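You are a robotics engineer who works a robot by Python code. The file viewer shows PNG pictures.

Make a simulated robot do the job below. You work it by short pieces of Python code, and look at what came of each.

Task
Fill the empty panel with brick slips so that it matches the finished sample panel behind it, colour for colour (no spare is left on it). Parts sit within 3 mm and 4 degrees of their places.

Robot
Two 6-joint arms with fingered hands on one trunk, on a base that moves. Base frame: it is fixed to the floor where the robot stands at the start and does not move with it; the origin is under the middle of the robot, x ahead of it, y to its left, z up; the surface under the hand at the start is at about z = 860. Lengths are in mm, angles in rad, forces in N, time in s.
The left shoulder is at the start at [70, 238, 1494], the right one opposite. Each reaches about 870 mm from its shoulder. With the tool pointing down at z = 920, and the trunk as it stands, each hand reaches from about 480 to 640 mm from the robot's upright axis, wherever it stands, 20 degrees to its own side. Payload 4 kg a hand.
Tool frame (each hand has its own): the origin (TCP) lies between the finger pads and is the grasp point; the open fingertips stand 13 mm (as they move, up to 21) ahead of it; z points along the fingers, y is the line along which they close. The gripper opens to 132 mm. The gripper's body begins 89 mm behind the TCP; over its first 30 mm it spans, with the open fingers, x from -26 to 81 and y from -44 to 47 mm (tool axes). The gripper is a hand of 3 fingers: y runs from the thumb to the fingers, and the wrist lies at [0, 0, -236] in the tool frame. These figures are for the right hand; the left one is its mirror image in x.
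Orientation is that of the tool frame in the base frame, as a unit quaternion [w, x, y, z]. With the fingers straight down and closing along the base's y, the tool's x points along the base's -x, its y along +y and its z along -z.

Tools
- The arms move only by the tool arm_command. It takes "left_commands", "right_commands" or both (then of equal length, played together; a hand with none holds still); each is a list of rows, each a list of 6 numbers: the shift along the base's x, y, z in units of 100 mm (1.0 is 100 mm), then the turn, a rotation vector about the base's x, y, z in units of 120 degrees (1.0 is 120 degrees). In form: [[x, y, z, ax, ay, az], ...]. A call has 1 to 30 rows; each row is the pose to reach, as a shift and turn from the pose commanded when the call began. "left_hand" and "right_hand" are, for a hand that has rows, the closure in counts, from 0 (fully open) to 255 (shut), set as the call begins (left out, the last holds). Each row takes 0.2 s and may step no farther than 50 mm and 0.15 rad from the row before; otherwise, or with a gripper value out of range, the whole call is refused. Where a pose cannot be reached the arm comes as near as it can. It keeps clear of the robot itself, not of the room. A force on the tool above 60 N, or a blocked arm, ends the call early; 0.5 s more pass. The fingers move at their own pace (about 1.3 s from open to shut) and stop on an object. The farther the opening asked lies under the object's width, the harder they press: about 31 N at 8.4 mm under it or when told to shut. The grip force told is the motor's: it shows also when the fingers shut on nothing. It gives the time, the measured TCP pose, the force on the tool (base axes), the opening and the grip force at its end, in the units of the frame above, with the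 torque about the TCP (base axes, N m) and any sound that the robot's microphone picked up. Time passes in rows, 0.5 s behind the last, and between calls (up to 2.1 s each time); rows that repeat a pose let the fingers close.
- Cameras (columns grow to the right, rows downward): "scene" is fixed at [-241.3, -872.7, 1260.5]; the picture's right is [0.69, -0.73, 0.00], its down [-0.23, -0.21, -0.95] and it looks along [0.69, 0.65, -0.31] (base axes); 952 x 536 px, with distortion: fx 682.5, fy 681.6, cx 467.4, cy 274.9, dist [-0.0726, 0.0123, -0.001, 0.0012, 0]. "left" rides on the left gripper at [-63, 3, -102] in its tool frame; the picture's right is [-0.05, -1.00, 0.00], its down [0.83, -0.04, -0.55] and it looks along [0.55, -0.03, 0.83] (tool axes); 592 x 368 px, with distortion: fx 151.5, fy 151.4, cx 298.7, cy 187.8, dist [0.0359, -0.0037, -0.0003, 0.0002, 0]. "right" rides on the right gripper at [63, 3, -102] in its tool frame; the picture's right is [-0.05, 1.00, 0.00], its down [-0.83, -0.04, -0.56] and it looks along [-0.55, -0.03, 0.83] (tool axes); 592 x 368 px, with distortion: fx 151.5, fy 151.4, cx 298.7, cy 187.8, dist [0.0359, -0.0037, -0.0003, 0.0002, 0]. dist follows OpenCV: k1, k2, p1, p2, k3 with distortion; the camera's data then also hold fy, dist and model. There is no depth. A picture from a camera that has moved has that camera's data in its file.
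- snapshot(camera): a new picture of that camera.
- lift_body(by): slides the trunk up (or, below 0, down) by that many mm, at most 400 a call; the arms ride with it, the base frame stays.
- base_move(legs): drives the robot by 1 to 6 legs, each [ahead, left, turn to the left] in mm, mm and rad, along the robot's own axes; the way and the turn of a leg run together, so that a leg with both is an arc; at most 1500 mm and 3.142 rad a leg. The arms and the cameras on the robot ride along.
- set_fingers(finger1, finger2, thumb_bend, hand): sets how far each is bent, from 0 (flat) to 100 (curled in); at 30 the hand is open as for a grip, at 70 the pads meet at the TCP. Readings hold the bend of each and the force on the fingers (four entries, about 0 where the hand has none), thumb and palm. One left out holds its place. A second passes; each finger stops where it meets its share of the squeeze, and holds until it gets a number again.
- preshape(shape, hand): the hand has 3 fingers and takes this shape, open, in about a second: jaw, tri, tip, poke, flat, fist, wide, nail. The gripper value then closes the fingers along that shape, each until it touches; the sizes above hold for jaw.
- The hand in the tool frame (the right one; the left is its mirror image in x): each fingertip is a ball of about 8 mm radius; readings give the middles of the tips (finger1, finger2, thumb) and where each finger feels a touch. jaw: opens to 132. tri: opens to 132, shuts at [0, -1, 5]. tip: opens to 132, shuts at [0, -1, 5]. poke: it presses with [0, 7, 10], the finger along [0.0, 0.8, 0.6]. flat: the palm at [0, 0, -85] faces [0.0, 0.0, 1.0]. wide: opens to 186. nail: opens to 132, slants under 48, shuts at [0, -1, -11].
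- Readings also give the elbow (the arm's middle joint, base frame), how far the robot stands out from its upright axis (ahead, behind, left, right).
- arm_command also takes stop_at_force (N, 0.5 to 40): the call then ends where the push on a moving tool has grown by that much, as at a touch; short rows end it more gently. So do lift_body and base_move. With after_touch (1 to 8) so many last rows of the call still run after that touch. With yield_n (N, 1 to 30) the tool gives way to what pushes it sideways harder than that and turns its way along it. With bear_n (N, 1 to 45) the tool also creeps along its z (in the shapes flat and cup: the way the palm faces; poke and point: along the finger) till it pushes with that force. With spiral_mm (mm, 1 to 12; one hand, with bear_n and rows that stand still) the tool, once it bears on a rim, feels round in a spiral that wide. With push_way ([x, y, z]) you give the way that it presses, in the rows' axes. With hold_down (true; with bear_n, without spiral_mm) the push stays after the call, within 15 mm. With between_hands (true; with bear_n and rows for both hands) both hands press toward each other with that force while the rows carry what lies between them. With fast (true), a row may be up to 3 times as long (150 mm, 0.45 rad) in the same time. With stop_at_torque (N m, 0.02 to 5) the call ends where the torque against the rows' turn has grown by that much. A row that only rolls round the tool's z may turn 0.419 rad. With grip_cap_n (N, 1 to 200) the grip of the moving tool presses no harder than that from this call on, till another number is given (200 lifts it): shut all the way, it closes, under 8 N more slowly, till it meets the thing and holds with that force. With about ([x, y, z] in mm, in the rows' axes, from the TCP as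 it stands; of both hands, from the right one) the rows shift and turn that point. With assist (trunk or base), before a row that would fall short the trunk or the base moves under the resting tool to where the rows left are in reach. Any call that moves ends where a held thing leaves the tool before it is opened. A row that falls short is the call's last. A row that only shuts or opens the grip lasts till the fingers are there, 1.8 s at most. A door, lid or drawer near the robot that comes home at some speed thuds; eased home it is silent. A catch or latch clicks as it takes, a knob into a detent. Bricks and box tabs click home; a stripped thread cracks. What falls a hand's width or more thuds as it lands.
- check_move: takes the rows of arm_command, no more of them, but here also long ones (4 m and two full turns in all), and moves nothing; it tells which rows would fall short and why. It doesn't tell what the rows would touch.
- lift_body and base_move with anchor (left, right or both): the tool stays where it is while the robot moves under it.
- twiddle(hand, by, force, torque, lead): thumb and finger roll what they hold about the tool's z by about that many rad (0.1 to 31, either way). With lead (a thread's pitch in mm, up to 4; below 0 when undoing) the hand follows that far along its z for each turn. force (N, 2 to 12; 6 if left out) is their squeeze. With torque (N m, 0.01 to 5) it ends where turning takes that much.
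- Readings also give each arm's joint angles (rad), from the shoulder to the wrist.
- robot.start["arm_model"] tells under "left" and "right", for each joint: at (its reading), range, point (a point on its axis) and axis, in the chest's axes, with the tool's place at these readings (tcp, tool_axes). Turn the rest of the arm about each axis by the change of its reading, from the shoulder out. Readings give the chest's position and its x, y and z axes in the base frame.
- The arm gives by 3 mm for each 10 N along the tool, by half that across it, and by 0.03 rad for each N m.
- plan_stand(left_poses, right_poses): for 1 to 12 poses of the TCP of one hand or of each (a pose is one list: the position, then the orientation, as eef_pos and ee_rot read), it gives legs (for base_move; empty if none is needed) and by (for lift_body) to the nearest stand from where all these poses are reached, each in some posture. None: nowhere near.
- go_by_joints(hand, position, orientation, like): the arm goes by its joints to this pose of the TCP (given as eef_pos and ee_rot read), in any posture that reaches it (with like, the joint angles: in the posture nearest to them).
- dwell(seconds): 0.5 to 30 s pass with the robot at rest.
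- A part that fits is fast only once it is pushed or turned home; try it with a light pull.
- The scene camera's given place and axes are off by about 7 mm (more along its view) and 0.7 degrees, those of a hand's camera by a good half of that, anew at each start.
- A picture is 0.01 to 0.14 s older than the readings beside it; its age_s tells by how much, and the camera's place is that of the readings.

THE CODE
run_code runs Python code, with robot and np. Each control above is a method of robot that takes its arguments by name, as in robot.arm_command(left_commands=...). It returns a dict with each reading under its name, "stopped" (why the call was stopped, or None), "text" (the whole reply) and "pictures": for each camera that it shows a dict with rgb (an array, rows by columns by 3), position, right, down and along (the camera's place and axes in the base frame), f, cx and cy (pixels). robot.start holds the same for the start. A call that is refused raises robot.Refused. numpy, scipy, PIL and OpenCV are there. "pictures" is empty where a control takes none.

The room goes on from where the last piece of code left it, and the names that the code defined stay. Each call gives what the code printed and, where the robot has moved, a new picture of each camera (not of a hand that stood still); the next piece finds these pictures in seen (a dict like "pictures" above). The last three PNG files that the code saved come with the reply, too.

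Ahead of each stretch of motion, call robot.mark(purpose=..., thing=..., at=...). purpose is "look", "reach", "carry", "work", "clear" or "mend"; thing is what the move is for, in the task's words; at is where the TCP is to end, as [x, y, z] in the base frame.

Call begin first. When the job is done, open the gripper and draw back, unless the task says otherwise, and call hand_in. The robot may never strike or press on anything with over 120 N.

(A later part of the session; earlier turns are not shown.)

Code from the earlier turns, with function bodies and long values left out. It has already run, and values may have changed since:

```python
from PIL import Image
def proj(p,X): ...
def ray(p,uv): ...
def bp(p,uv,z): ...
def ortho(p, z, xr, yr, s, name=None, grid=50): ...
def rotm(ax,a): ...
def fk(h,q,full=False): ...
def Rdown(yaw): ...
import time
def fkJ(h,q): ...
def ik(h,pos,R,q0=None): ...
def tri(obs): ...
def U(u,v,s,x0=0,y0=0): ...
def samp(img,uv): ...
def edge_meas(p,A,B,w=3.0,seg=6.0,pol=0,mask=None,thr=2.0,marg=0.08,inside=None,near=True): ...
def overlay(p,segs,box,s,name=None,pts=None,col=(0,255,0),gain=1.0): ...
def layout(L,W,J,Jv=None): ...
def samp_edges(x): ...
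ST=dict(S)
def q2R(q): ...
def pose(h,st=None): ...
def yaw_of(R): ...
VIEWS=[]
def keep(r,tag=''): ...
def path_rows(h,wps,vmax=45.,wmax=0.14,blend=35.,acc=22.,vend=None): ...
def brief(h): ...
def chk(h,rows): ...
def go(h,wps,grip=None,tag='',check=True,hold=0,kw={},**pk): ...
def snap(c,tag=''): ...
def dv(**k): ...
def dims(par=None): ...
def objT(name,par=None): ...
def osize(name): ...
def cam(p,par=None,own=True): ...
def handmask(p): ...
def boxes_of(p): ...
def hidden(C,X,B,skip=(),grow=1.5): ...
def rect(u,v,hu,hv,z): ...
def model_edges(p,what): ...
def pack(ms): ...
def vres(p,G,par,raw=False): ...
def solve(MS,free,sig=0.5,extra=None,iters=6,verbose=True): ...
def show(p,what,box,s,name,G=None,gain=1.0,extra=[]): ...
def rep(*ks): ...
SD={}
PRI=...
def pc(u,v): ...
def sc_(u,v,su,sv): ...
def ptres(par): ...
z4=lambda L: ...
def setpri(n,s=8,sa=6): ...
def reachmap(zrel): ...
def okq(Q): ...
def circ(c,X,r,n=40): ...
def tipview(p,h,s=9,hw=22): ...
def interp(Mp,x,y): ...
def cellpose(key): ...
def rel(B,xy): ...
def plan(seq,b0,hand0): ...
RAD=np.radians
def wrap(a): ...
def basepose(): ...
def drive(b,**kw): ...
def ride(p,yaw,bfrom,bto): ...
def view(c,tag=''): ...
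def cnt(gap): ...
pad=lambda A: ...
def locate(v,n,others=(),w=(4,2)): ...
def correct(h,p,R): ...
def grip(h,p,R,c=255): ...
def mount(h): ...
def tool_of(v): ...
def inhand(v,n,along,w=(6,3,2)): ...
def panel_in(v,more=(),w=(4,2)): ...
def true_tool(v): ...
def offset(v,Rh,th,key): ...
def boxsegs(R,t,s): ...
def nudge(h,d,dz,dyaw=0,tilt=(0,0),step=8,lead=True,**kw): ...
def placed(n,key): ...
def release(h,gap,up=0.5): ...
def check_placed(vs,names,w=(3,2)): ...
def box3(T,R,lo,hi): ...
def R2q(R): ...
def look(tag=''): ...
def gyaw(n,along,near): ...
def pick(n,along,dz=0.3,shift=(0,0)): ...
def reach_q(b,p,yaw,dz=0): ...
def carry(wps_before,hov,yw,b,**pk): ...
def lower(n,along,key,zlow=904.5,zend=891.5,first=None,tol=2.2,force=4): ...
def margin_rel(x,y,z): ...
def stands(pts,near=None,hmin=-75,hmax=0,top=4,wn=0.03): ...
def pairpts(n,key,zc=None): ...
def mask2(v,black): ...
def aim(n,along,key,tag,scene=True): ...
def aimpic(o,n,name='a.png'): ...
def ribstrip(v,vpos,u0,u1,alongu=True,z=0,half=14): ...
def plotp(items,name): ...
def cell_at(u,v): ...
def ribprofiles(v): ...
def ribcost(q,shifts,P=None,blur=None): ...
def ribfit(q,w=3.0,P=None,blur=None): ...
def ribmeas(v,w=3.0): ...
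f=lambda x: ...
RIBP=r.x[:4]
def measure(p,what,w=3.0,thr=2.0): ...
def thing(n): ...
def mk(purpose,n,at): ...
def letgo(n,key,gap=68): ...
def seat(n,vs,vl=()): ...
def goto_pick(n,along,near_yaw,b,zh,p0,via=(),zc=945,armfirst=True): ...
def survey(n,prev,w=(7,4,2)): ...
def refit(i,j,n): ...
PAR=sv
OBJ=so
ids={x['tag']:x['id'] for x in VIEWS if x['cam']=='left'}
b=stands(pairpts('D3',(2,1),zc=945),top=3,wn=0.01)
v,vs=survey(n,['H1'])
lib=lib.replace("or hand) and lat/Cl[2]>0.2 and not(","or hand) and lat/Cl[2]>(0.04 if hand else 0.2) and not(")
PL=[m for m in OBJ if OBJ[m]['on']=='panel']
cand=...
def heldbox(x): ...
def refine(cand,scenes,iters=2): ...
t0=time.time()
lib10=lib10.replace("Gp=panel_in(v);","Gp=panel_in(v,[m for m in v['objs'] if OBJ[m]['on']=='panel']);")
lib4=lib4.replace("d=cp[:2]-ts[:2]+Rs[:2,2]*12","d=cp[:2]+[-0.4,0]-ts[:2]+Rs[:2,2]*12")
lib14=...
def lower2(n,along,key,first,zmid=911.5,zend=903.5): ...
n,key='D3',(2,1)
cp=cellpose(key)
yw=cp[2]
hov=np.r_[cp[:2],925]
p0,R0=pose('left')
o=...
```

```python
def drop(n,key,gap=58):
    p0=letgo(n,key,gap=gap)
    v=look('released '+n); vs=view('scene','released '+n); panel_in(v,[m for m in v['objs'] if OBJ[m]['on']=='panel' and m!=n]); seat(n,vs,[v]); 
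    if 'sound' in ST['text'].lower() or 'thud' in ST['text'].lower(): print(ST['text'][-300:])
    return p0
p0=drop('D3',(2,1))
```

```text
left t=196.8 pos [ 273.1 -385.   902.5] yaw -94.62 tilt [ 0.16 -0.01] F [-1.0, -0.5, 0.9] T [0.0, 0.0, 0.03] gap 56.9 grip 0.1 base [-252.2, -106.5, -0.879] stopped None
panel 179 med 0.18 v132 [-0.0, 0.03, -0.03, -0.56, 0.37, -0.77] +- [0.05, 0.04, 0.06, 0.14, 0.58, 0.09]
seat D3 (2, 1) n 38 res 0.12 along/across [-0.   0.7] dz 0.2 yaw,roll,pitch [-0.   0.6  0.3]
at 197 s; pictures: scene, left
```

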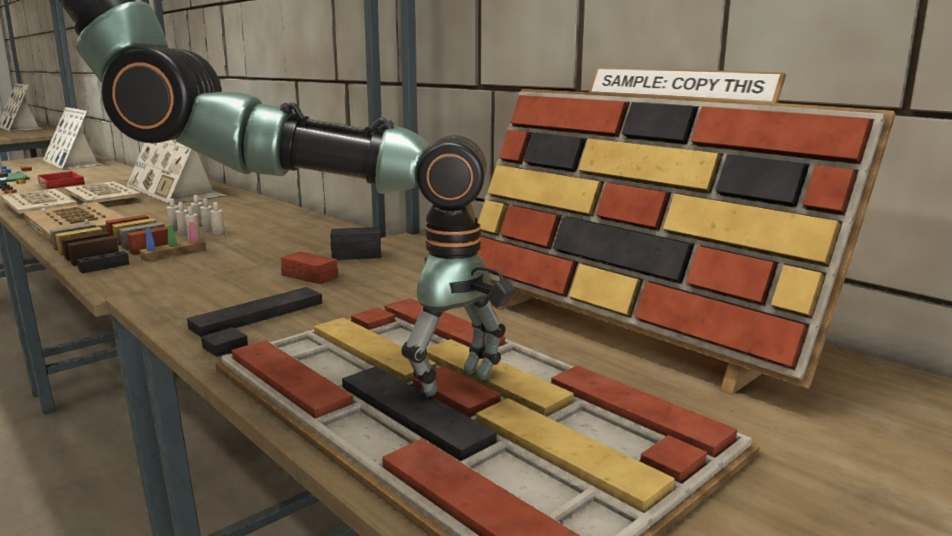

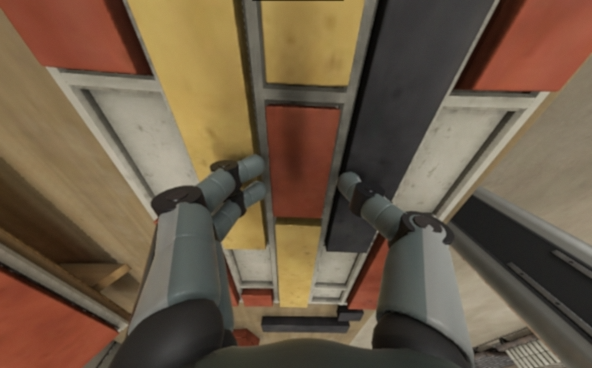

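```python
def transfer_half(n,key,b=None,zlift=938):
    pick(n,False,dz=0.8)
    cp=cellpose(key); yw=cp[2]; hov=np.r_[cp[:2],925 if b is None else 927]; p0,R0=pose('left'); mk('carry',n,np.r_[cp[:2],903])
    up=np.r_[p0[:2],max(zlift,p0[2]+32)]
    if b is None:
        dr=(p0[:2]-cp[:2]); dr=dr/np.linalg.norm(dr)*28; carry([(up,None),(hov+np.r_[dr,12],yw)],hov,yw,None,blend=30)
    else: carry([(up,None)],hov,yw,b,blend=30)
    o=aim(n,False,key,'over %s'%(key,))
    if np.hypot(*o[3])<14: o=lower2(n,False,key,o)
    return o
n='D2'; PAR[n]=np.array([449,161,RAD(-79.5)]); hov=np.r_[PAR[n][:2],948]; yw=gyaw(n,False,RAD(-90)); mk('reach',n,objT(n)[1]); p0,_=pose('left')
go('left',[(p0+[0,0,42],None),(hov,yw)],grip=cnt(67),blend=30,vend=12)
v=look('hover D2'); locate(v,n,w=(7,4,2))
o=transfer_half('D2',(1,1))
if np.hypot(*o[3])<1.5 and abs(o[4])<RAD(1): drop('D2',(1,1))
```

```text
left t=201.0 pos [447.9 158.8 948.5] yaw -79.93 tilt [0.07 0.09] F [0.6, 0.5, -0.7] T [0.0, 0.01, -0.02] gap 66.6 grip 0.0 base [-252.2, -106.5, -0.879] stopped None
locate D2 24 mean res 0.12
D2 [449.5, 162.66, -81.98] +- [0.17, 0.49, 0.33]
locate D2 24 mean res 0.12
D2 [449.53, 162.75, -81.99] +- [0.17, 0.5, 0.32]
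left t=202.2 pos [450.  163.3 896.7] yaw -81.73 tilt [-0.2   0.47] F [0.2, 0.0, -0.1] T [-0.02, -0.02, 0.04] gap 66.6 grip 0.1 base [-252.2, -106.5, -0.879] stopped None
locate D2 31 mean res 0.1
D2 [450.12, 162.17, -81.97] +- [0.11, 0.38, 0.21]
left to go [-1.  -0.9  0.3] -0.4
left t=203.5 pos [450.1 162.9 896.5] yaw -81.56 tilt [-0.2   0.47] F [-0.2, 0.1, 0.8] T [0.01, -0.02, 0.03] gap 45.1 grip 31.2 base [-252.2, -106.4, -0.879] stopped None
left t=207.1 pos [ 224.6 -214.5  924.5] yaw -94.78 tilt [ 0.16 -0.01] F [0.3, 0.1, -1.1] T [-0.04, 0.0, 0.0] gap 44.1 grip 31.5 base [-252.2, -106.5, -0.879] stopped None
panel 172 med 0.29 v137 [-0.01, 0.03, 0.04, -0.72, -0.33, 0.02] +- [0.06, 0.05, 0.07, 0.19, 0.23, 0.13]
held D2 [(32, 0.16), (12, 0.4)] in tool [-1.06  0.09 -0.56] yaw -0.25 sd [0.18 0.22 0.29] [0.27 0.71 0.37]
to go: xy [0.19 0.96] yaw 0.36 tilt [-0.33 -0.1 ] slip top z 924.7
left t=208.0 pos [ 225.2 -213.   911.2] yaw -94.78 tilt [0.17 0.16] F [-0.1, 0.4, -1.2] T [-0.03, 0.01, -0.01] gap 44.1 grip 31.2 base [-252.2, -106.5, -0.879] stopped None
panel 164 med 0.34 v139 [-0.05, 0.05, 0.01, 1.53, -0.8, -0.41] +- [0.06, 0.05, 0.07, 0.18, 0.66, 0.11]
held D2 [(35, 0.2), (13, 0.4)] in tool [-1.04  0.16 -0.36] yaw -0.34 sd [0.16 0.23 0.28] [0.24 0.73 0.37]
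to go: xy [-0.17 -0.92] yaw 0.44 tilt [-0.44 -0.03] slip top z 911.3
left t=209.0 pos [ 225.3 -213.7  904.7] yaw -94.13 tilt [-0.09 -0.24] F [-0.1, 0.1, -2.0] T [0.03, -0.02, -0.03] gap 44.1 grip 30.9 base [-252.2, -106.5, -0.879] stopped None
panel 179 med 0.32 v141 [0.0, 0.03, 0.0, -0.35, 0.16, -0.22] +- [0.06, 0.04, 0.07, 0.16, 0.61, 0.1]
held D2 [(35, 0.15), (12, 0.44)] in tool [-1.01  0.12 -0.5 ] yaw -0.38 sd [0.15 0.23 0.27] [0.21 0.73 0.38]
to go: xy [-0.92  0.76] yaw -0.06 tilt [-0.02  0.04] slip top z 904.4
tool z 903.9
left t=210.2 pos [ 225.8 -213.4  905.1] yaw -94.30 tilt [-0.17 -0.32] F [-0.3, 0.1, 0.2] T [0.0, -0.02, 0.0] gap 57.2 grip 0.1 base [-252.2, -106.5, -0.879] stopped None
panel 179 med 0.33 v143 [-0.0, 0.03, -0.01, -0.36, 0.07, -0.23] +- [0.06, 0.04, 0.07, 0.16, 0.62, 0.1]
seat D2 (1, 1) n 40 res 0.09 along/across [ 0.4 -0.1] dz -0.1 yaw,roll,pitch [-0.   0.7 -0.2]
at 210 s; pictures: scene, left
```

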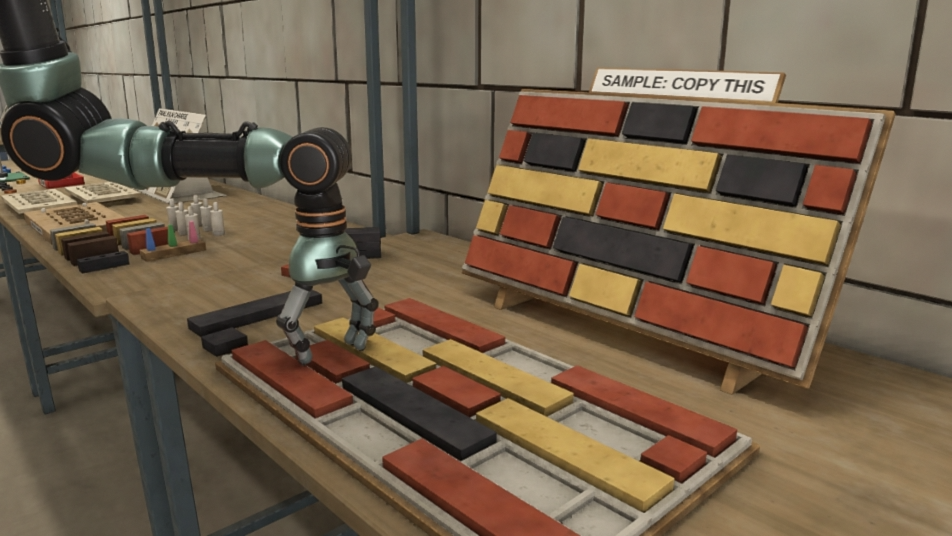

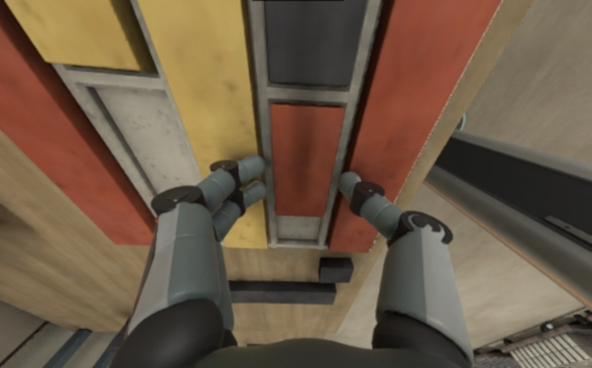

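```python
n='D1'; PAR[n]=np.array([450,162,RAD(-80.)]); print(reach_q(basepose(),np.array([452,164,878.]),RAD(-80),-3))
p0,_=pose('left'); d=(np.array([452,164,878.])-p0)/100; t=chk('left',[[0,0,.4,0,0,0],[d[0],d[1],.4,0,0,.12],[d[0],d[1],d[2],0,0,.12]]); print(t)
cp=cellpose((1,3)); b=stands([np.r_[cp[:2],900],np.r_[cp[:2],935]],top=2)
if 'every row' in t:
    hov=np.r_[PAR[n][:2],932]; yw=gyaw(n,False,RAD(-90)); mk('reach',n,objT(n)[1])
    go('left',[(p0+[0,0,36],None),(hov,yw)],grip=cnt(67),blend=30,vend=12)
    v=look('hover D1'); locate(v,n,w=(7,4,2))
    o=transfer_half('D1',(1,3),b=b+[5,-15,0],zlift=932)
    if np.hypot(*o[3])<1.5 and abs(o[4])<RAD(1): drop('D1',(1,3))
```

```text
(array([241., 715.]), array([ 0.1 ,  0.88,  0.  ,  0.44,  1.13, -1.01,  0.08]), np.float64(0.0))
every row is in reach
[-290. -200.] -60.0 margin 46.0 [[546.0, 248.0], [546.0, 248.0]]
[-260. -160.] -65.0 margin 47.0 [[546.0, 251.0], [546.0, 251.0]]
left t=213.8 pos [450.5 161.8 932.2] yaw -80.02 tilt [-0.12  0.4 ] F [0.0, -0.1, -0.6] T [0.01, 0.01, 0.01] gap 66.7 grip 0.0 base [-252.2, -106.5, -0.879] stopped None
locate D1 24 mean res 0.08
D1 [449.43, 160.87, -78.24] +- [0.18, 0.49, 0.31]
locate D1 24 mean res 0.07
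D1 [449.42, 160.89, -78.27] +- [0.18, 0.47, 0.32]
left t=215.7 pos [448.3 161.5 879. ] yaw -78.72 tilt [0.22 0.27] F [0.1, 0.8, 0.2] T [0.01, 0.03, 0.03] gap 66.7 grip 0.1 base [-252.2, -106.5, -0.879] stopped None
locate D1 31 mean res 0.33
D1 [449.46, 162.25, -78.49] +- [0.16, 0.4, 0.28]
left to go [ 1.2  0.7 -0.8] 0.1
left t=217.6 pos [449.3 161.5 878.4] yaw -78.72 tilt [0.23 0.1 ] F [0.1, 0.4, 0.2] T [0.02, 0.02, 0.02] gap 45.2 grip 30.8 base [-252.2, -106.5, -0.879] stopped None
arm first to [ 280. -355.  927.] -85.0
left t=221.6 pos [ 281.3 -356.6  927.8] yaw -84.32 tilt [-0.15 -0.17] F [-0.1, 0.6, -1.5] T [0.03, 0.01, -0.02] gap 44.6 grip 31.1 base [-252.2, -106.5, -0.879] stopped None
base [-286.1, -214.5, -1.047] wanted [-285.    -215.      -1.047] t 223.4 None
left t=223.4 pos [ 200.5 -551.9  926.8] yaw -93.97 tilt [-0.09 -0.24] F [0.0, 0.3, -1.7] T [0.01, 0.0, 0.01] gap 44.6 grip 31.1 base [-286.1, -214.5, -1.047] stopped None
panel 196 med 0.21 v148 [-0.01, -0.01, 0.01, 0.21, -1.07, -0.69] +- [0.05, 0.04, 0.05, 0.18, 0.19, 0.13]
held D1 [(34, 0.21), (22, 0.34)] in tool [-0.32  0.45  0.  ] yaw 0.32 sd [0.17 0.21 0.26] [0.25 0.61 0.32]
to go: xy [-1.84  3.95] yaw -0.93 tilt [-0.1  -0.12] slip top z 926.7
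left t=225.0 pos [ 198.7 -547.   913. ] yaw -94.62 tilt [-0.16  0.01] F [-0.5, -0.1, -1.6] T [0.01, -0.01, 0.0] gap 44.6 grip 31.1 base [-285.9, -214.2, -1.047] stopped None
panel 183 med 0.29 v150 [-0.04, 0.07, 0.03, 0.48, -0.32, -0.49] +- [0.05, 0.04, 0.06, 0.17, 0.62, 0.11]
held D1 [(34, 0.29), (22, 0.37)] in tool [-0.2   0.45 -0.28] yaw 0.24 sd [0.17 0.22 0.24] [0.25 0.58 0.31]
to go: xy [-0.76 -1.82] yaw -0.13 tilt [ 0.33 -0.1 ] slip top z 912.9
left t=226.2 pos [ 198.3 -548.5  902.4] yaw -94.62 tilt [-0.16  0.01] F [0.8, 0.0, -1.5] T [-0.03, 0.01, 0.04] gap 44.6 grip 31.1 base [-285.9, -214.2, -1.047] stopped None
panel 186 med 0.26 v152 [0.0, 0.02, -0.01, 0.02, 0.38, 0.72] +- [0.06, 0.04, 0.06, 0.16, 0.64, 0.1]
held D1 [(34, 0.27), (19, 0.57)] in tool [-0.12  0.49 -0.3 ] yaw 0.22 sd [0.16 0.25 0.27] [0.25 0.64 0.35]
to go: xy [-0.61 -0.09] yaw -0.12 tilt [ 0.33 -0.12] slip top z 902.5
tool z 902.2
left t=227.9 pos [ 198.9 -549.1  903.2] yaw -94.70 tilt [-0.18 -0.32] F [2.5, 0.6, 3.8] T [0.02, 0.01, 0.0] gap 55.2 grip 0.1 base [-285.9, -214.2, -1.046] stopped None
panel 182 med 0.38 v154 [-0.03, 0.03, -0.0, -0.74, 0.09, -0.75] +- [0.06, 0.05, 0.06, 0.2, 0.59, 0.12]
seat D1 (1, 3) n 47 res 0.27 along/across [-0.4  0.5] dz 0.6 yaw,roll,pitch [0.2 0.5 0.6]
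at 228 s; pictures: scene, right, left
```

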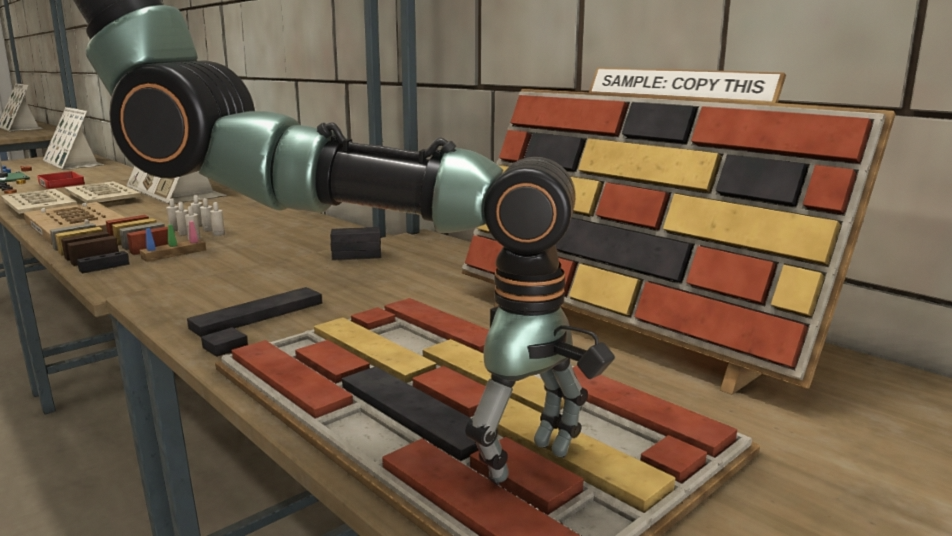

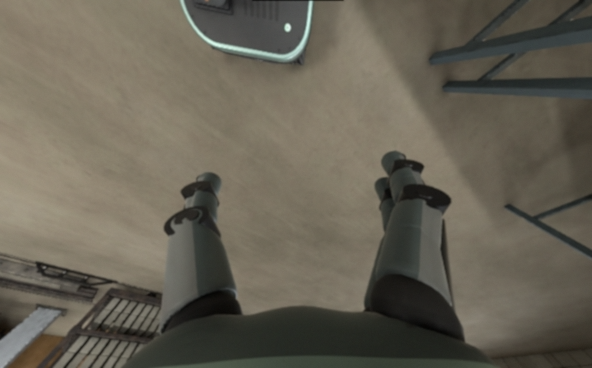

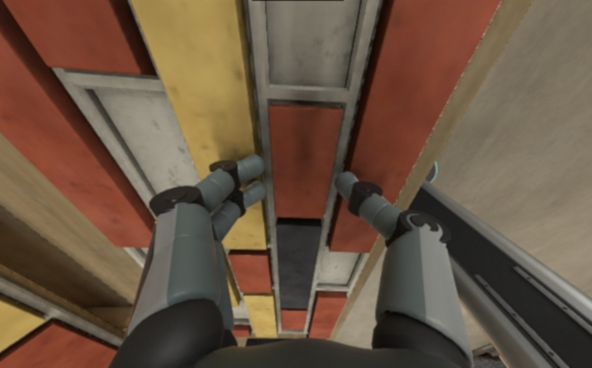

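```python
p0,_=pose('left'); b=np.array([-25,-52,RAD(-45)])
p_,y_=ride(np.array([625,95,1000.]),RAD(-20),b,basepose()); print(p_.round(),np.degrees(y_))
robot.mark(purpose='look',thing='the small yellow brick slips behind the sample',at=[735,-104,1000])
go('left',[(p0+[0,0,45],None),(p_,y_)],grip=cnt(67),blend=35)
vs=view('scene','to look'); seat('D1',vs); seat('A1',vs)
drive(b); brief('left'); look('before look')
Rl=rotm([1,0,0],RAD(-15))@Rdown(RAD(-10)); print(Rl[:,2])
if ST['stopped'] is None:
    go('left',[((722,15,1000),RAD(-10)),((735,-104,1000),Rl)],blend=40,vend=10,vmax=38)
    vk=look('behind sample'); overlay(cam(vk),[],(300,0,592,260),5,'a.png',gain=1.7)
```

```text
[ 380. -240. 1000.] -34.93138537068411
left t=231.4 pos [ 379.  -239.2  999.2] yaw -35.17 tilt [-0.29 -0.15] F [-0.5, 0.7, 0.9] T [0.0, 0.0, -0.02] gap 67.7 grip 0.1 base [-285.9, -214.2, -1.046] stopped None
seat D1 (1, 3) n 28 res 0.07 along/across [0. 0.] dz 1.2 yaw,roll,pitch [0.2 0.3 0.2]
seat A1 (0, 2) n 41 res 0.09 along/across [-0.1 -0.2] dz -0.9 yaw,roll,pitch [0.3 0.5 0.4]
base [-23.6, -49.6, -0.787] wanted [-25.    -52.     -0.785] t 234.0 None
left t=234.0 pos [623.5  88.2 999.1] yaw -20.87 tilt [-0.45  0.08] F [1.5, 1.5, 0.3] T [0.01, 0.02, -0.02] gap 67.7 grip 0.0 base [-23.6, -49.6, -0.787] stopped None
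[ 0.         -0.25881905 -0.96592583]
left t=236.9 pos [ 734.9 -104.1 1000.3] yaw -10.28 tilt [-14.88   0.07] F [-0.6, -0.5, 0.1] T [0.01, -0.05, -0.01] gap 67.6 grip 0.1 base [-23.6, -49.7, -0.787] stopped None
at 237 s; pictures: scene, right, left, a.png
```

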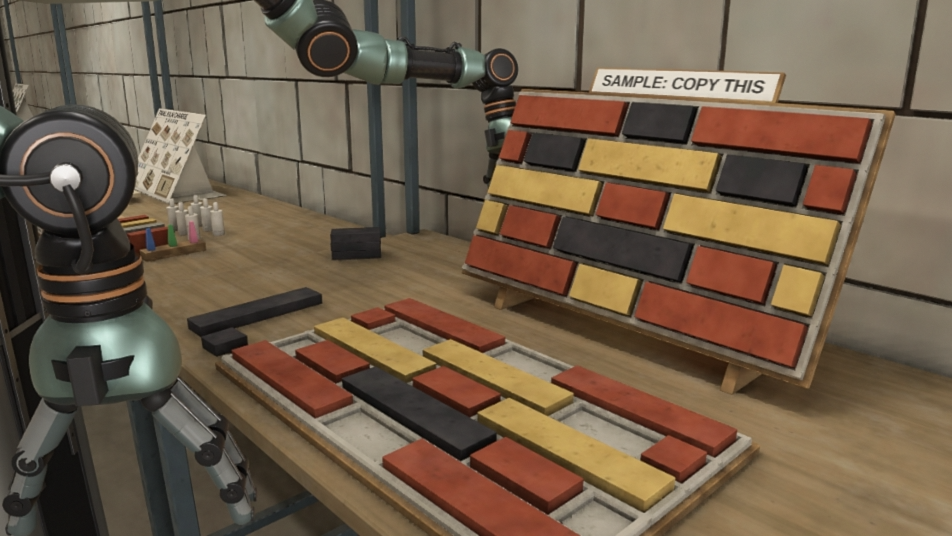

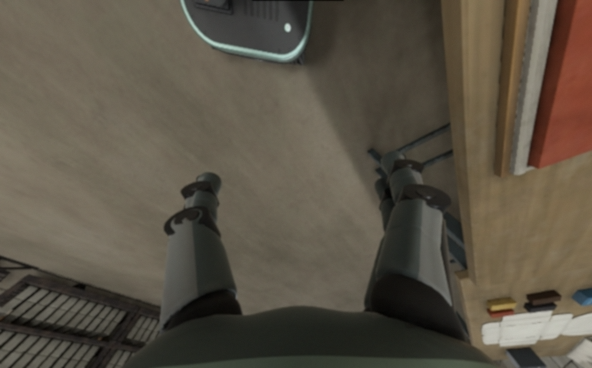

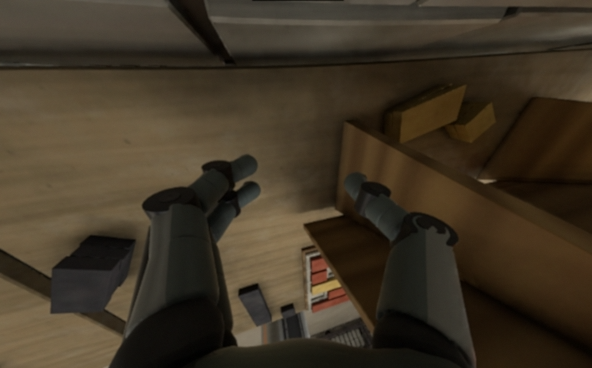

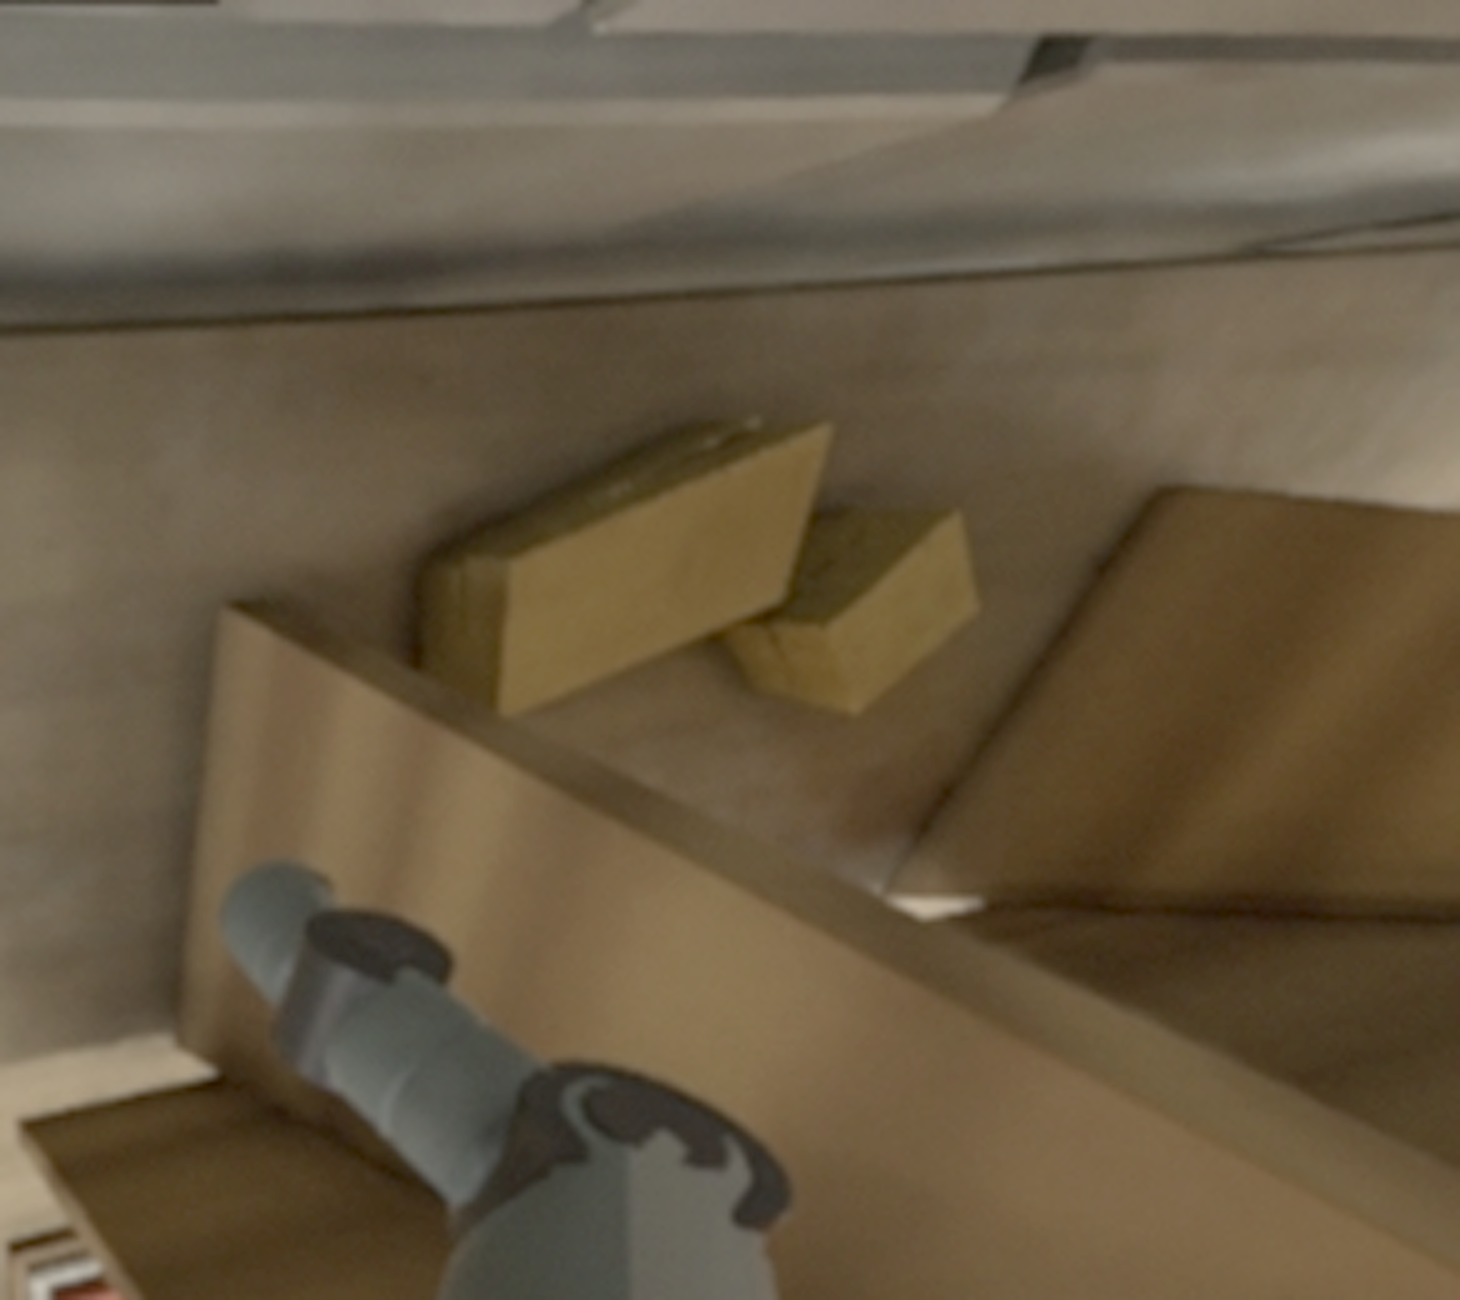

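```python
z5=lambda L:[U(u,v,5,300,0) for u,v in L]
c=cam(vk); print(c['position'])
for z in(878,896,914):
    X=bp(c,z5([(510,560),(833,422),(790,597),(500,717)]),z); print('half',z,X[:,:2].round().tolist(),np.linalg.norm(X-np.roll(X,1,0),axis=1).round())
    X=bp(c,z5([(828,625),(961,512),(981,605),(853,714)]),z); print('quarter',z,X[:,:2].round().tolist(),np.linalg.norm(X-np.roll(X,1,0),axis=1).round())
print('left support rear foot',bp(c,z5([(222,603),(262,600),(180,1040)]),860).round())
print('right support foot',bp(c,z5([(1160,492),(890,885)]),860).round())
print('table edge',bp(c,z5([(10,335),(700,298),(1240,257)]),860).round(),bp(c,[(20,68),(150,67),(260,67)],860).round())
Rp=rotm([0,0,1],PAR['panel'][3]); tp=np.r_[PAR['panel'][:2],0]
def toP(X): return (np.asarray(X,float)-tp)@Rp     # u to the right, v to the back, z
def toW(L): return np.asarray(L,float)@Rp.T+tp
def onplane(c,uv,u0):
    d=ray(c,uv)@Rp; o=toP(c['position']); return o+d*((u0-o[0])/d[:,0])[:,None]
f=toP(bp(c,z5([(222,603),(262,600),(180,1040),(1160,492),(890,885)]),860)); print(f.round())
print('left support rear edge',onplane(c,z5([(222,603),(600,810),(1000,1025),(1450,1265)]),f[0,0]).round())
print('right support rear edge',onplane(c,z5([(1160,492),(1300,500),(1450,513)]),f[3,0]).round())
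print('table edge',toP(bp(c,z5([(10,335),(700,298),(1240,257)]),860)).round(),'wall',toP([849,59,955]).round())
R_,t_=objT('sample'); print('sample',[toP(R_@np.array(p)+t_).round().tolist() for p in[(-297,-172,-30),(297,-172,-30),(-297,172,-30),(297,172,-30),(0,215,-30),(0,-149,0)]])
```

```text
[ 796.16367484  -83.60340367 1097.68822533]
half 878 [[741.0, -301.0], [761.0, -408.0], [708.0, -421.0], [689.0, -313.0]] [ 53. 108.  54. 110.]
quarter 878 [[694.0, -445.0], [724.0, -481.0], [688.0, -516.0], [654.0, -480.0]] [53. 47. 51. 50.]
half 896 [[745.0, -283.0], [764.0, -381.0], [715.0, -394.0], [698.0, -294.0]] [ 49.  99.  50. 101.]
quarter 896 [[703.0, -415.0], [730.0, -449.0], [697.0, -481.0], [666.0, -447.0]] [49. 43. 47. 45.]
half 914 [[750.0, -266.0], [767.0, -354.0], [723.0, -366.0], [707.0, -275.0]] [44. 90. 45. 92.]
quarter 914 [[711.0, -386.0], [736.0, -416.0], [706.0, -445.0], [677.0, -415.0]] [45. 39. 42. 41.]
left support rear foot [[ 742. -214.  860.]
 [ 740. -228.  860.]
 [ 561. -201.  860.]]
right support foot [[ 709. -614.  860.]
 [ 533. -600.  860.]]
table edge [[ 815. -152.  860.]
 [ 798. -364.  860.]
 [ 782. -580.  860.]] [[ 836.  109.  860.]
 [ 829.   11.  860.]
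 [ 820. -101.  860.]]
[[-209.  454.  860.]
 [-195.  453.  860.]
 [-208.  272.  860.]
 [ 193.  452.  860.]
 [ 192.  276.  860.]]
left support rear edge [[-209.  454.  860.]
 [-209.  437.  999.]
 [-209.  431. 1054.]
 [-209.  427. 1085.]]
right support rear edge [[193. 452. 860.]
 [193. 450. 894.]
 [193. 447. 925.]]
table edge [[-277.  521.  860.]
 [ -64.  521.  860.]
 [ 153.  523.  860.]] wall [-490.  539.  955.]
sample [[-297.0, 283.0, 889.0], [297.0, 283.0, 890.0], [-297.0, 429.0, 1201.0], [297.0, 429.0, 1201.0], [-0.0, 447.0, 1240.0], [0.0, 266.0, 923.0]]
at 237 s; pictures: none, as the robot has not moved
```

```python
for nm,k,x0 in[('Y','H',[730.5,-338,RAD(-79.7)]),('Z','Q',[699,-448,RAD(-50)])]:
    for j in(1,2):
        OBJ[nm+str(j)]=dict(k=k,c='y',n=j,on='table',under=nm+'1' if j==2 else None); PAR[nm+str(j)]=np.array(x0,float)
vk['objs']=[m for m in OBJ if OBJ[m]['on'] in('table','panel')]
vk['fl']=(255*(vk['rgb']/255.)**0.7).astype(np.float32)*1.3
def fit1(v,n,w=(3,2,1.5)):
    setpri(n,8,10)
    for w_ in w:
        G=pack(measure(v,[n],w_,thr=1.0)); solve({v['id']:G},[n],iters=3,verbose=False,sig=0.3)
    r=vres(v,G,PAR,True); print(n,len(r),np.abs(r).mean().round(2),'uv',toP(np.r_[PAR[n][:2],0])[:2].round(1),'angle',np.degrees(PAR[n][2]-PAR['panel'][3]).round(1),SD[n][:2].round(1)); return np.abs(r).mean()
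fit1(vk,'Y2'); res_={}
for rot in(0,90):
    PAR['Z2']=np.array([699,-448,RAD(-50+rot)]); res_[rot]=(fit1(vk,'Z2'),PAR['Z2'].copy())
PAR['Z2']=min(res_.values(),key=lambda a:a[0])[1]; PAR['Z1']=PAR['Z2'].copy(); PAR['Y1']=PAR['Y2'].copy()
ex=[]
for m in('Y1','Z1'):
    R,t=objT(m); s=osize(m); ex+=boxsegs(R,t-[0,0,18],s)
R_,t_=objT('sample'); SB=lambda a,b,c_: R_@np.array([a,b,c_])+t_
show(vk,['Y2','Z2'],(370,70,510,160),10,'a.png',gain=1.8,extra=ex)
def board(hu=297,hv=172,z0=-18,z1=-30): return box3(t_,R_,(-hu,-hv,z1),(hu,hv,z0))
pb=box3(np.r_[PAR['panel'][:2],0],Rp,(-297,-172,860),(297,172,872.3))
ims=[overlay(cam(VIEWS[ids['hover F1']]),board()+pb,(0,0,200,260),3,gain=1.4),overlay(cam(VIEWS[ids['at G1']]),board()+pb,(150,0,400,130),3,gain=1.4),overlay(cam(vk),board()+pb,(270,190,400,320),3,gain=1.8),overlay(cam(VIEWS[0]),board()+pb,(720,345,850,475),3,gain=1.3)]
Image.fromarray(np.hstack([ims[0],np.vstack([np.pad(ims[1],((0,0),(0,30),(0,0))),np.hstack(ims[2:])])])).save('b.png')
```

```text
Y2 23 0.36 uv [-85.3 452.2] angle 15.4 [0.4 0.8]
Z2 11 0.37 uv [ 28.4 429.5] angle 47.6 [0.9 1. ]
Z2 11 0.51 uv [ 24.7 429.7] angle 138.7 [1.  1.1]
at 237 s; pictures: a.png, b.png
```

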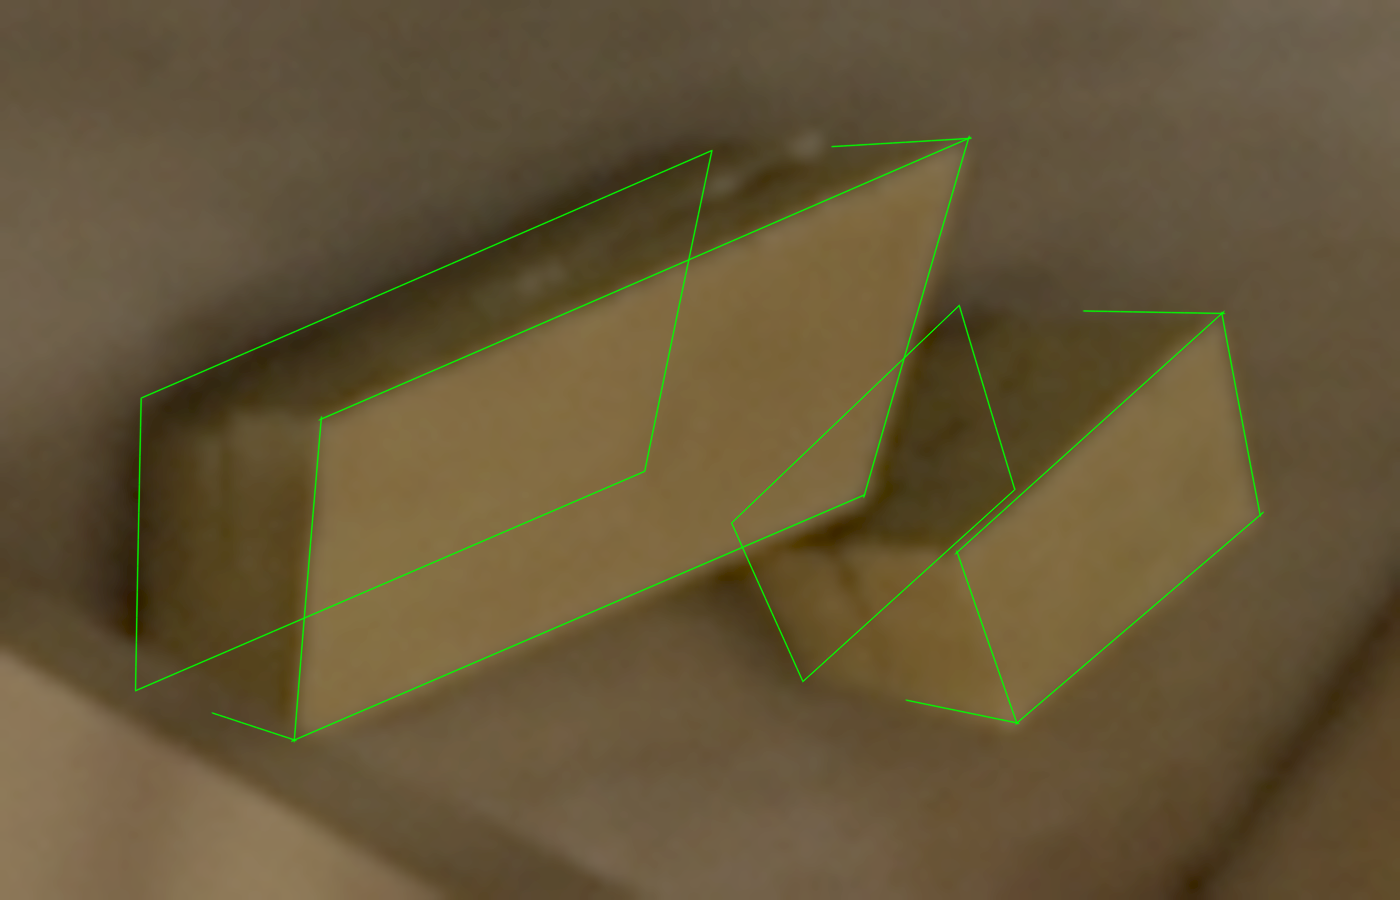

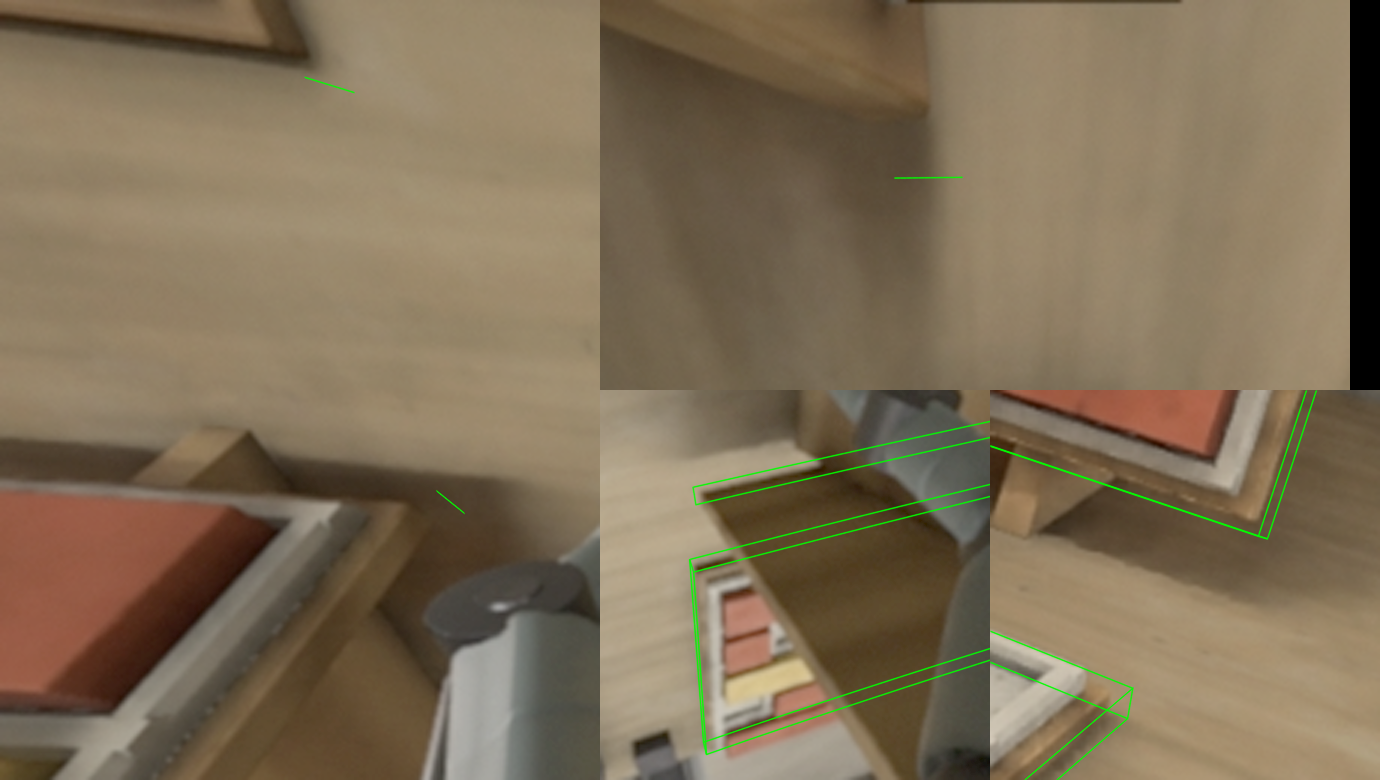

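```python
import inspect, time
import dis, types
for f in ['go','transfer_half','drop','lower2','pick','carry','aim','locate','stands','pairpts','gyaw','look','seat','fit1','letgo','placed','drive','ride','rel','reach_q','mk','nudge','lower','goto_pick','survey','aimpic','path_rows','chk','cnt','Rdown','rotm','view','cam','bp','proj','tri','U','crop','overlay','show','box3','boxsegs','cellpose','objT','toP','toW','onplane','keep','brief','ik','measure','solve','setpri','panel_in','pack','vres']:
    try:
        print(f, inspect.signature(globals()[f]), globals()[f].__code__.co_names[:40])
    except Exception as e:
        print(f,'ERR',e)
for n in OBJ: print(n, OBJ[n], np.round(PAR[n],3))
print(pose('left'), basepose())
print(ST['text'])
```

```text
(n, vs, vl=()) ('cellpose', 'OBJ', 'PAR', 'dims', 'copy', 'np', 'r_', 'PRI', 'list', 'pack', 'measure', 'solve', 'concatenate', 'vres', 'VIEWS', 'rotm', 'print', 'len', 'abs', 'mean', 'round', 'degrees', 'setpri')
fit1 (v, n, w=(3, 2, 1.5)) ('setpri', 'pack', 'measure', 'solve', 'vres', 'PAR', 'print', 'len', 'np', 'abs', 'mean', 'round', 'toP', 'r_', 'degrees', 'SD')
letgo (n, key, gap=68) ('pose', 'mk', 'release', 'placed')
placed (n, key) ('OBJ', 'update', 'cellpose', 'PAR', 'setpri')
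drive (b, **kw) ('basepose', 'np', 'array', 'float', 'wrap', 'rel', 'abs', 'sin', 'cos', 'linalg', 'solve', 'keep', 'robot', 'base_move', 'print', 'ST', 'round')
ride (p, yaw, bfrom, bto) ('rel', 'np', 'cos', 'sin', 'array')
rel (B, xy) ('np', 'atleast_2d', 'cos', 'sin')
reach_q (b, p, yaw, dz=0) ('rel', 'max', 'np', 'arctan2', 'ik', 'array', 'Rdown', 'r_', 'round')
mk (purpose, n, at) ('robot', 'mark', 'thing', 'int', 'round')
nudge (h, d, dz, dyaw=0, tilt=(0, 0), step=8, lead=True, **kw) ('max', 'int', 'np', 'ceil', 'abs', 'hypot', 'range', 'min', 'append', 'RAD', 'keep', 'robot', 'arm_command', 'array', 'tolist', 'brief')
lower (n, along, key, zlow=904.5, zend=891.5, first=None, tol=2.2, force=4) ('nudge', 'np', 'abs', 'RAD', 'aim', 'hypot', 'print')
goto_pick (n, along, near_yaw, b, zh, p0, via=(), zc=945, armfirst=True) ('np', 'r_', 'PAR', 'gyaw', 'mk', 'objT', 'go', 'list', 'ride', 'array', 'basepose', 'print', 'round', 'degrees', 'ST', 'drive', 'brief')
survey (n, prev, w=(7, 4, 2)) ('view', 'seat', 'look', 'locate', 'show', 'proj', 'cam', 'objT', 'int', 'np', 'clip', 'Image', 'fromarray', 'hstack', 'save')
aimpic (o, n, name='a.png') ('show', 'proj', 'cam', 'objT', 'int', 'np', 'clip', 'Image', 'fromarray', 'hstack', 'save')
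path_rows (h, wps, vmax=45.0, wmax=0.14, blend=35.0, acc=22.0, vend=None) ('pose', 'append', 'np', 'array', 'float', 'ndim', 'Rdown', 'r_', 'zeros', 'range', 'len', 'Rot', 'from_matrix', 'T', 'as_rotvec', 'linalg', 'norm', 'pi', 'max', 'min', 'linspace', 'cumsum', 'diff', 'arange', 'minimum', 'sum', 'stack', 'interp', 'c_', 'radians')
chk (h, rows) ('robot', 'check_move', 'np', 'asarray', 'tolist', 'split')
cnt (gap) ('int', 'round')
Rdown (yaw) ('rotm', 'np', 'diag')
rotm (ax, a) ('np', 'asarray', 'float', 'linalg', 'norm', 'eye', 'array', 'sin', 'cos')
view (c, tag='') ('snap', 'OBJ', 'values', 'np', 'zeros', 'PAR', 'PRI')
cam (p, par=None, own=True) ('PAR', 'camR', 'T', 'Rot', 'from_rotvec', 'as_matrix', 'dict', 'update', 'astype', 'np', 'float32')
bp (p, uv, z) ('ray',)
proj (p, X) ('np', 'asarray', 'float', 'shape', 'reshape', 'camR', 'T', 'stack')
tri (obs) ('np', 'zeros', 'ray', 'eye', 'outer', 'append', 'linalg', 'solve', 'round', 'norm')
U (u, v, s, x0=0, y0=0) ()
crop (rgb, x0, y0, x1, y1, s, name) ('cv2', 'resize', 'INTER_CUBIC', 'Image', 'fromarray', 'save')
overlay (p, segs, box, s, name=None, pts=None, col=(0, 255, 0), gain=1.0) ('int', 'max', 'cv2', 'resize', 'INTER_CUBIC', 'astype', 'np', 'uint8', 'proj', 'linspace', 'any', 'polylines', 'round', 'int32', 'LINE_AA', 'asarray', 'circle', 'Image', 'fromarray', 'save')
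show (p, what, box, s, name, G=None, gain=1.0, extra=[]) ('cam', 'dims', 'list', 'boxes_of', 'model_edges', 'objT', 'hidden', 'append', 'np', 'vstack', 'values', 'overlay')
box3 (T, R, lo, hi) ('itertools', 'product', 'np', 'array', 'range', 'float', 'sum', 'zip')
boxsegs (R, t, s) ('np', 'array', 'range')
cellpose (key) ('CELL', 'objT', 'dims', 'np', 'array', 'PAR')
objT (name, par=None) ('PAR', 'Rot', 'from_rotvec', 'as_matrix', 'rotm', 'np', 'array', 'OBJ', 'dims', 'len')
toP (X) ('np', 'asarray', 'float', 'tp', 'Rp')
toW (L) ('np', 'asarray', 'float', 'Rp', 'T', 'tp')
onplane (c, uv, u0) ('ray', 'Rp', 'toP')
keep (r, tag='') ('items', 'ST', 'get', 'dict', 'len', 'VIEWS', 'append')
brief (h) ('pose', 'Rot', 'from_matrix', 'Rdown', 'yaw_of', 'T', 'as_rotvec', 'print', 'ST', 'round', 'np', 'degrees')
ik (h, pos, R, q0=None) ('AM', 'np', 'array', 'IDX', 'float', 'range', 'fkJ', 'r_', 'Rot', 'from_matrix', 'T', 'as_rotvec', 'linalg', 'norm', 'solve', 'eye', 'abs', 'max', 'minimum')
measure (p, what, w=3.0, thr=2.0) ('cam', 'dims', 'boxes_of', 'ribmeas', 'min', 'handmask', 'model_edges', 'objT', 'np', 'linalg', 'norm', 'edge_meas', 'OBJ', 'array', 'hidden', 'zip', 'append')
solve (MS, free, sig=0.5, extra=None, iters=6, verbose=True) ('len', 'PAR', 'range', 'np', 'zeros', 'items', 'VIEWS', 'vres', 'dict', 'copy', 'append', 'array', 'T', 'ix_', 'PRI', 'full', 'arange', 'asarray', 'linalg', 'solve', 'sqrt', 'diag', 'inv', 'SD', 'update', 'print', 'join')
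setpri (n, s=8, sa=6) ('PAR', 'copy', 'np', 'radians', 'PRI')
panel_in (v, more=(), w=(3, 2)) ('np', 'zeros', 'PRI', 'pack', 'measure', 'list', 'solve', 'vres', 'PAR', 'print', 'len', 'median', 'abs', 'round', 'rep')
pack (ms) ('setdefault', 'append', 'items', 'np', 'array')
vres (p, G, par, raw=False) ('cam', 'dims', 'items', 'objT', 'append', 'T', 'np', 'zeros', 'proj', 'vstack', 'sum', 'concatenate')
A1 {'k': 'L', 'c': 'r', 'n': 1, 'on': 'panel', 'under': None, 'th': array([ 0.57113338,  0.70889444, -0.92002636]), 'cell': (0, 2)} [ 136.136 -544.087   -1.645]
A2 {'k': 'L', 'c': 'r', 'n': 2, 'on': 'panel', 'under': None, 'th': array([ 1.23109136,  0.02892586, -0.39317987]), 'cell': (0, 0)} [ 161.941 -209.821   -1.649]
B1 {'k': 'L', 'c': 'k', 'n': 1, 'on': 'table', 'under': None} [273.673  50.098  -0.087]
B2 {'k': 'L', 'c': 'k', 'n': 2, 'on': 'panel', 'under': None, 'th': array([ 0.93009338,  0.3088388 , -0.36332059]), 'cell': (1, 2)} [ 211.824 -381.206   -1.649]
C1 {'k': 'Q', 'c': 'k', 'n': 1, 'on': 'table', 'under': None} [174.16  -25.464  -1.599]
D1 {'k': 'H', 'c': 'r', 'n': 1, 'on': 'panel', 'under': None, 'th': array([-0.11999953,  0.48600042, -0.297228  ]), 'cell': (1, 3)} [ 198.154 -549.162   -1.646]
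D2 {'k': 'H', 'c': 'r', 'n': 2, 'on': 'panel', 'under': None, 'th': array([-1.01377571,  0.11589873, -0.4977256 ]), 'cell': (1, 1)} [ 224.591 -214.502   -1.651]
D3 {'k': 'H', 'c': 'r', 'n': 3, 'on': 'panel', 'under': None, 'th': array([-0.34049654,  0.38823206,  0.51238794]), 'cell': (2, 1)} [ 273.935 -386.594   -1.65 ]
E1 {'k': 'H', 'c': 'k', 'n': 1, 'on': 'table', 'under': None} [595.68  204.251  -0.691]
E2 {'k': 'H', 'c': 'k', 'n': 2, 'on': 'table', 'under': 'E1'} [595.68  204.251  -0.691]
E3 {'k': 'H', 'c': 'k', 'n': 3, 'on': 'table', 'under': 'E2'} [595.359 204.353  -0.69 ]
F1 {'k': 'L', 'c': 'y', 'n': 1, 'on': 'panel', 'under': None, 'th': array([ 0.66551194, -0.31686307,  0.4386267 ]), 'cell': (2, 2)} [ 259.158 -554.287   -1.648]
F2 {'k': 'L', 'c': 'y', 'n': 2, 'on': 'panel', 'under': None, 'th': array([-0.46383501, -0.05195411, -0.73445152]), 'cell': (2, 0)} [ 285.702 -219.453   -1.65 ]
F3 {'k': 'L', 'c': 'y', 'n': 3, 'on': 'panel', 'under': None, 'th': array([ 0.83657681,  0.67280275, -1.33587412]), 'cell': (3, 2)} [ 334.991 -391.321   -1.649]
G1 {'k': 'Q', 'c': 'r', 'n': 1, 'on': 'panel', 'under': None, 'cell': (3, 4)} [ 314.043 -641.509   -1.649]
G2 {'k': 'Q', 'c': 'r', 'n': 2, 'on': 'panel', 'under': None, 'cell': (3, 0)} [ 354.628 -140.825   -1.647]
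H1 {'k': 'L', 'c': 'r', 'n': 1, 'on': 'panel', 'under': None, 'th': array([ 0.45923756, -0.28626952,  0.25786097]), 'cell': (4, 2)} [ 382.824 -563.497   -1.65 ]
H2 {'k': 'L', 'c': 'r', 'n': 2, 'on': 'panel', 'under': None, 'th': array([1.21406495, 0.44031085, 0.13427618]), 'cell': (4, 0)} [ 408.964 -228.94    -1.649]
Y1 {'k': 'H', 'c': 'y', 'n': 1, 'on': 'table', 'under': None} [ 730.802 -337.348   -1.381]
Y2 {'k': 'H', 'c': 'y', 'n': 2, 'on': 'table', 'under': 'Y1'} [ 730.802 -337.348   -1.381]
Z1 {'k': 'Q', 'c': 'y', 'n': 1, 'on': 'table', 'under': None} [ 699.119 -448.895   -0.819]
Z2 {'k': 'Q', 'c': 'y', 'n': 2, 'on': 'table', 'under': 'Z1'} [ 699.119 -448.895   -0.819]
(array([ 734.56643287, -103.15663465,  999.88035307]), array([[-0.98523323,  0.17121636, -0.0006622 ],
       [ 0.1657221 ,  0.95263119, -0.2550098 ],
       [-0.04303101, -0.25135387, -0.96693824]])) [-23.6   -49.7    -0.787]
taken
at 237 s; pictures: none, as the robot has not moved
```

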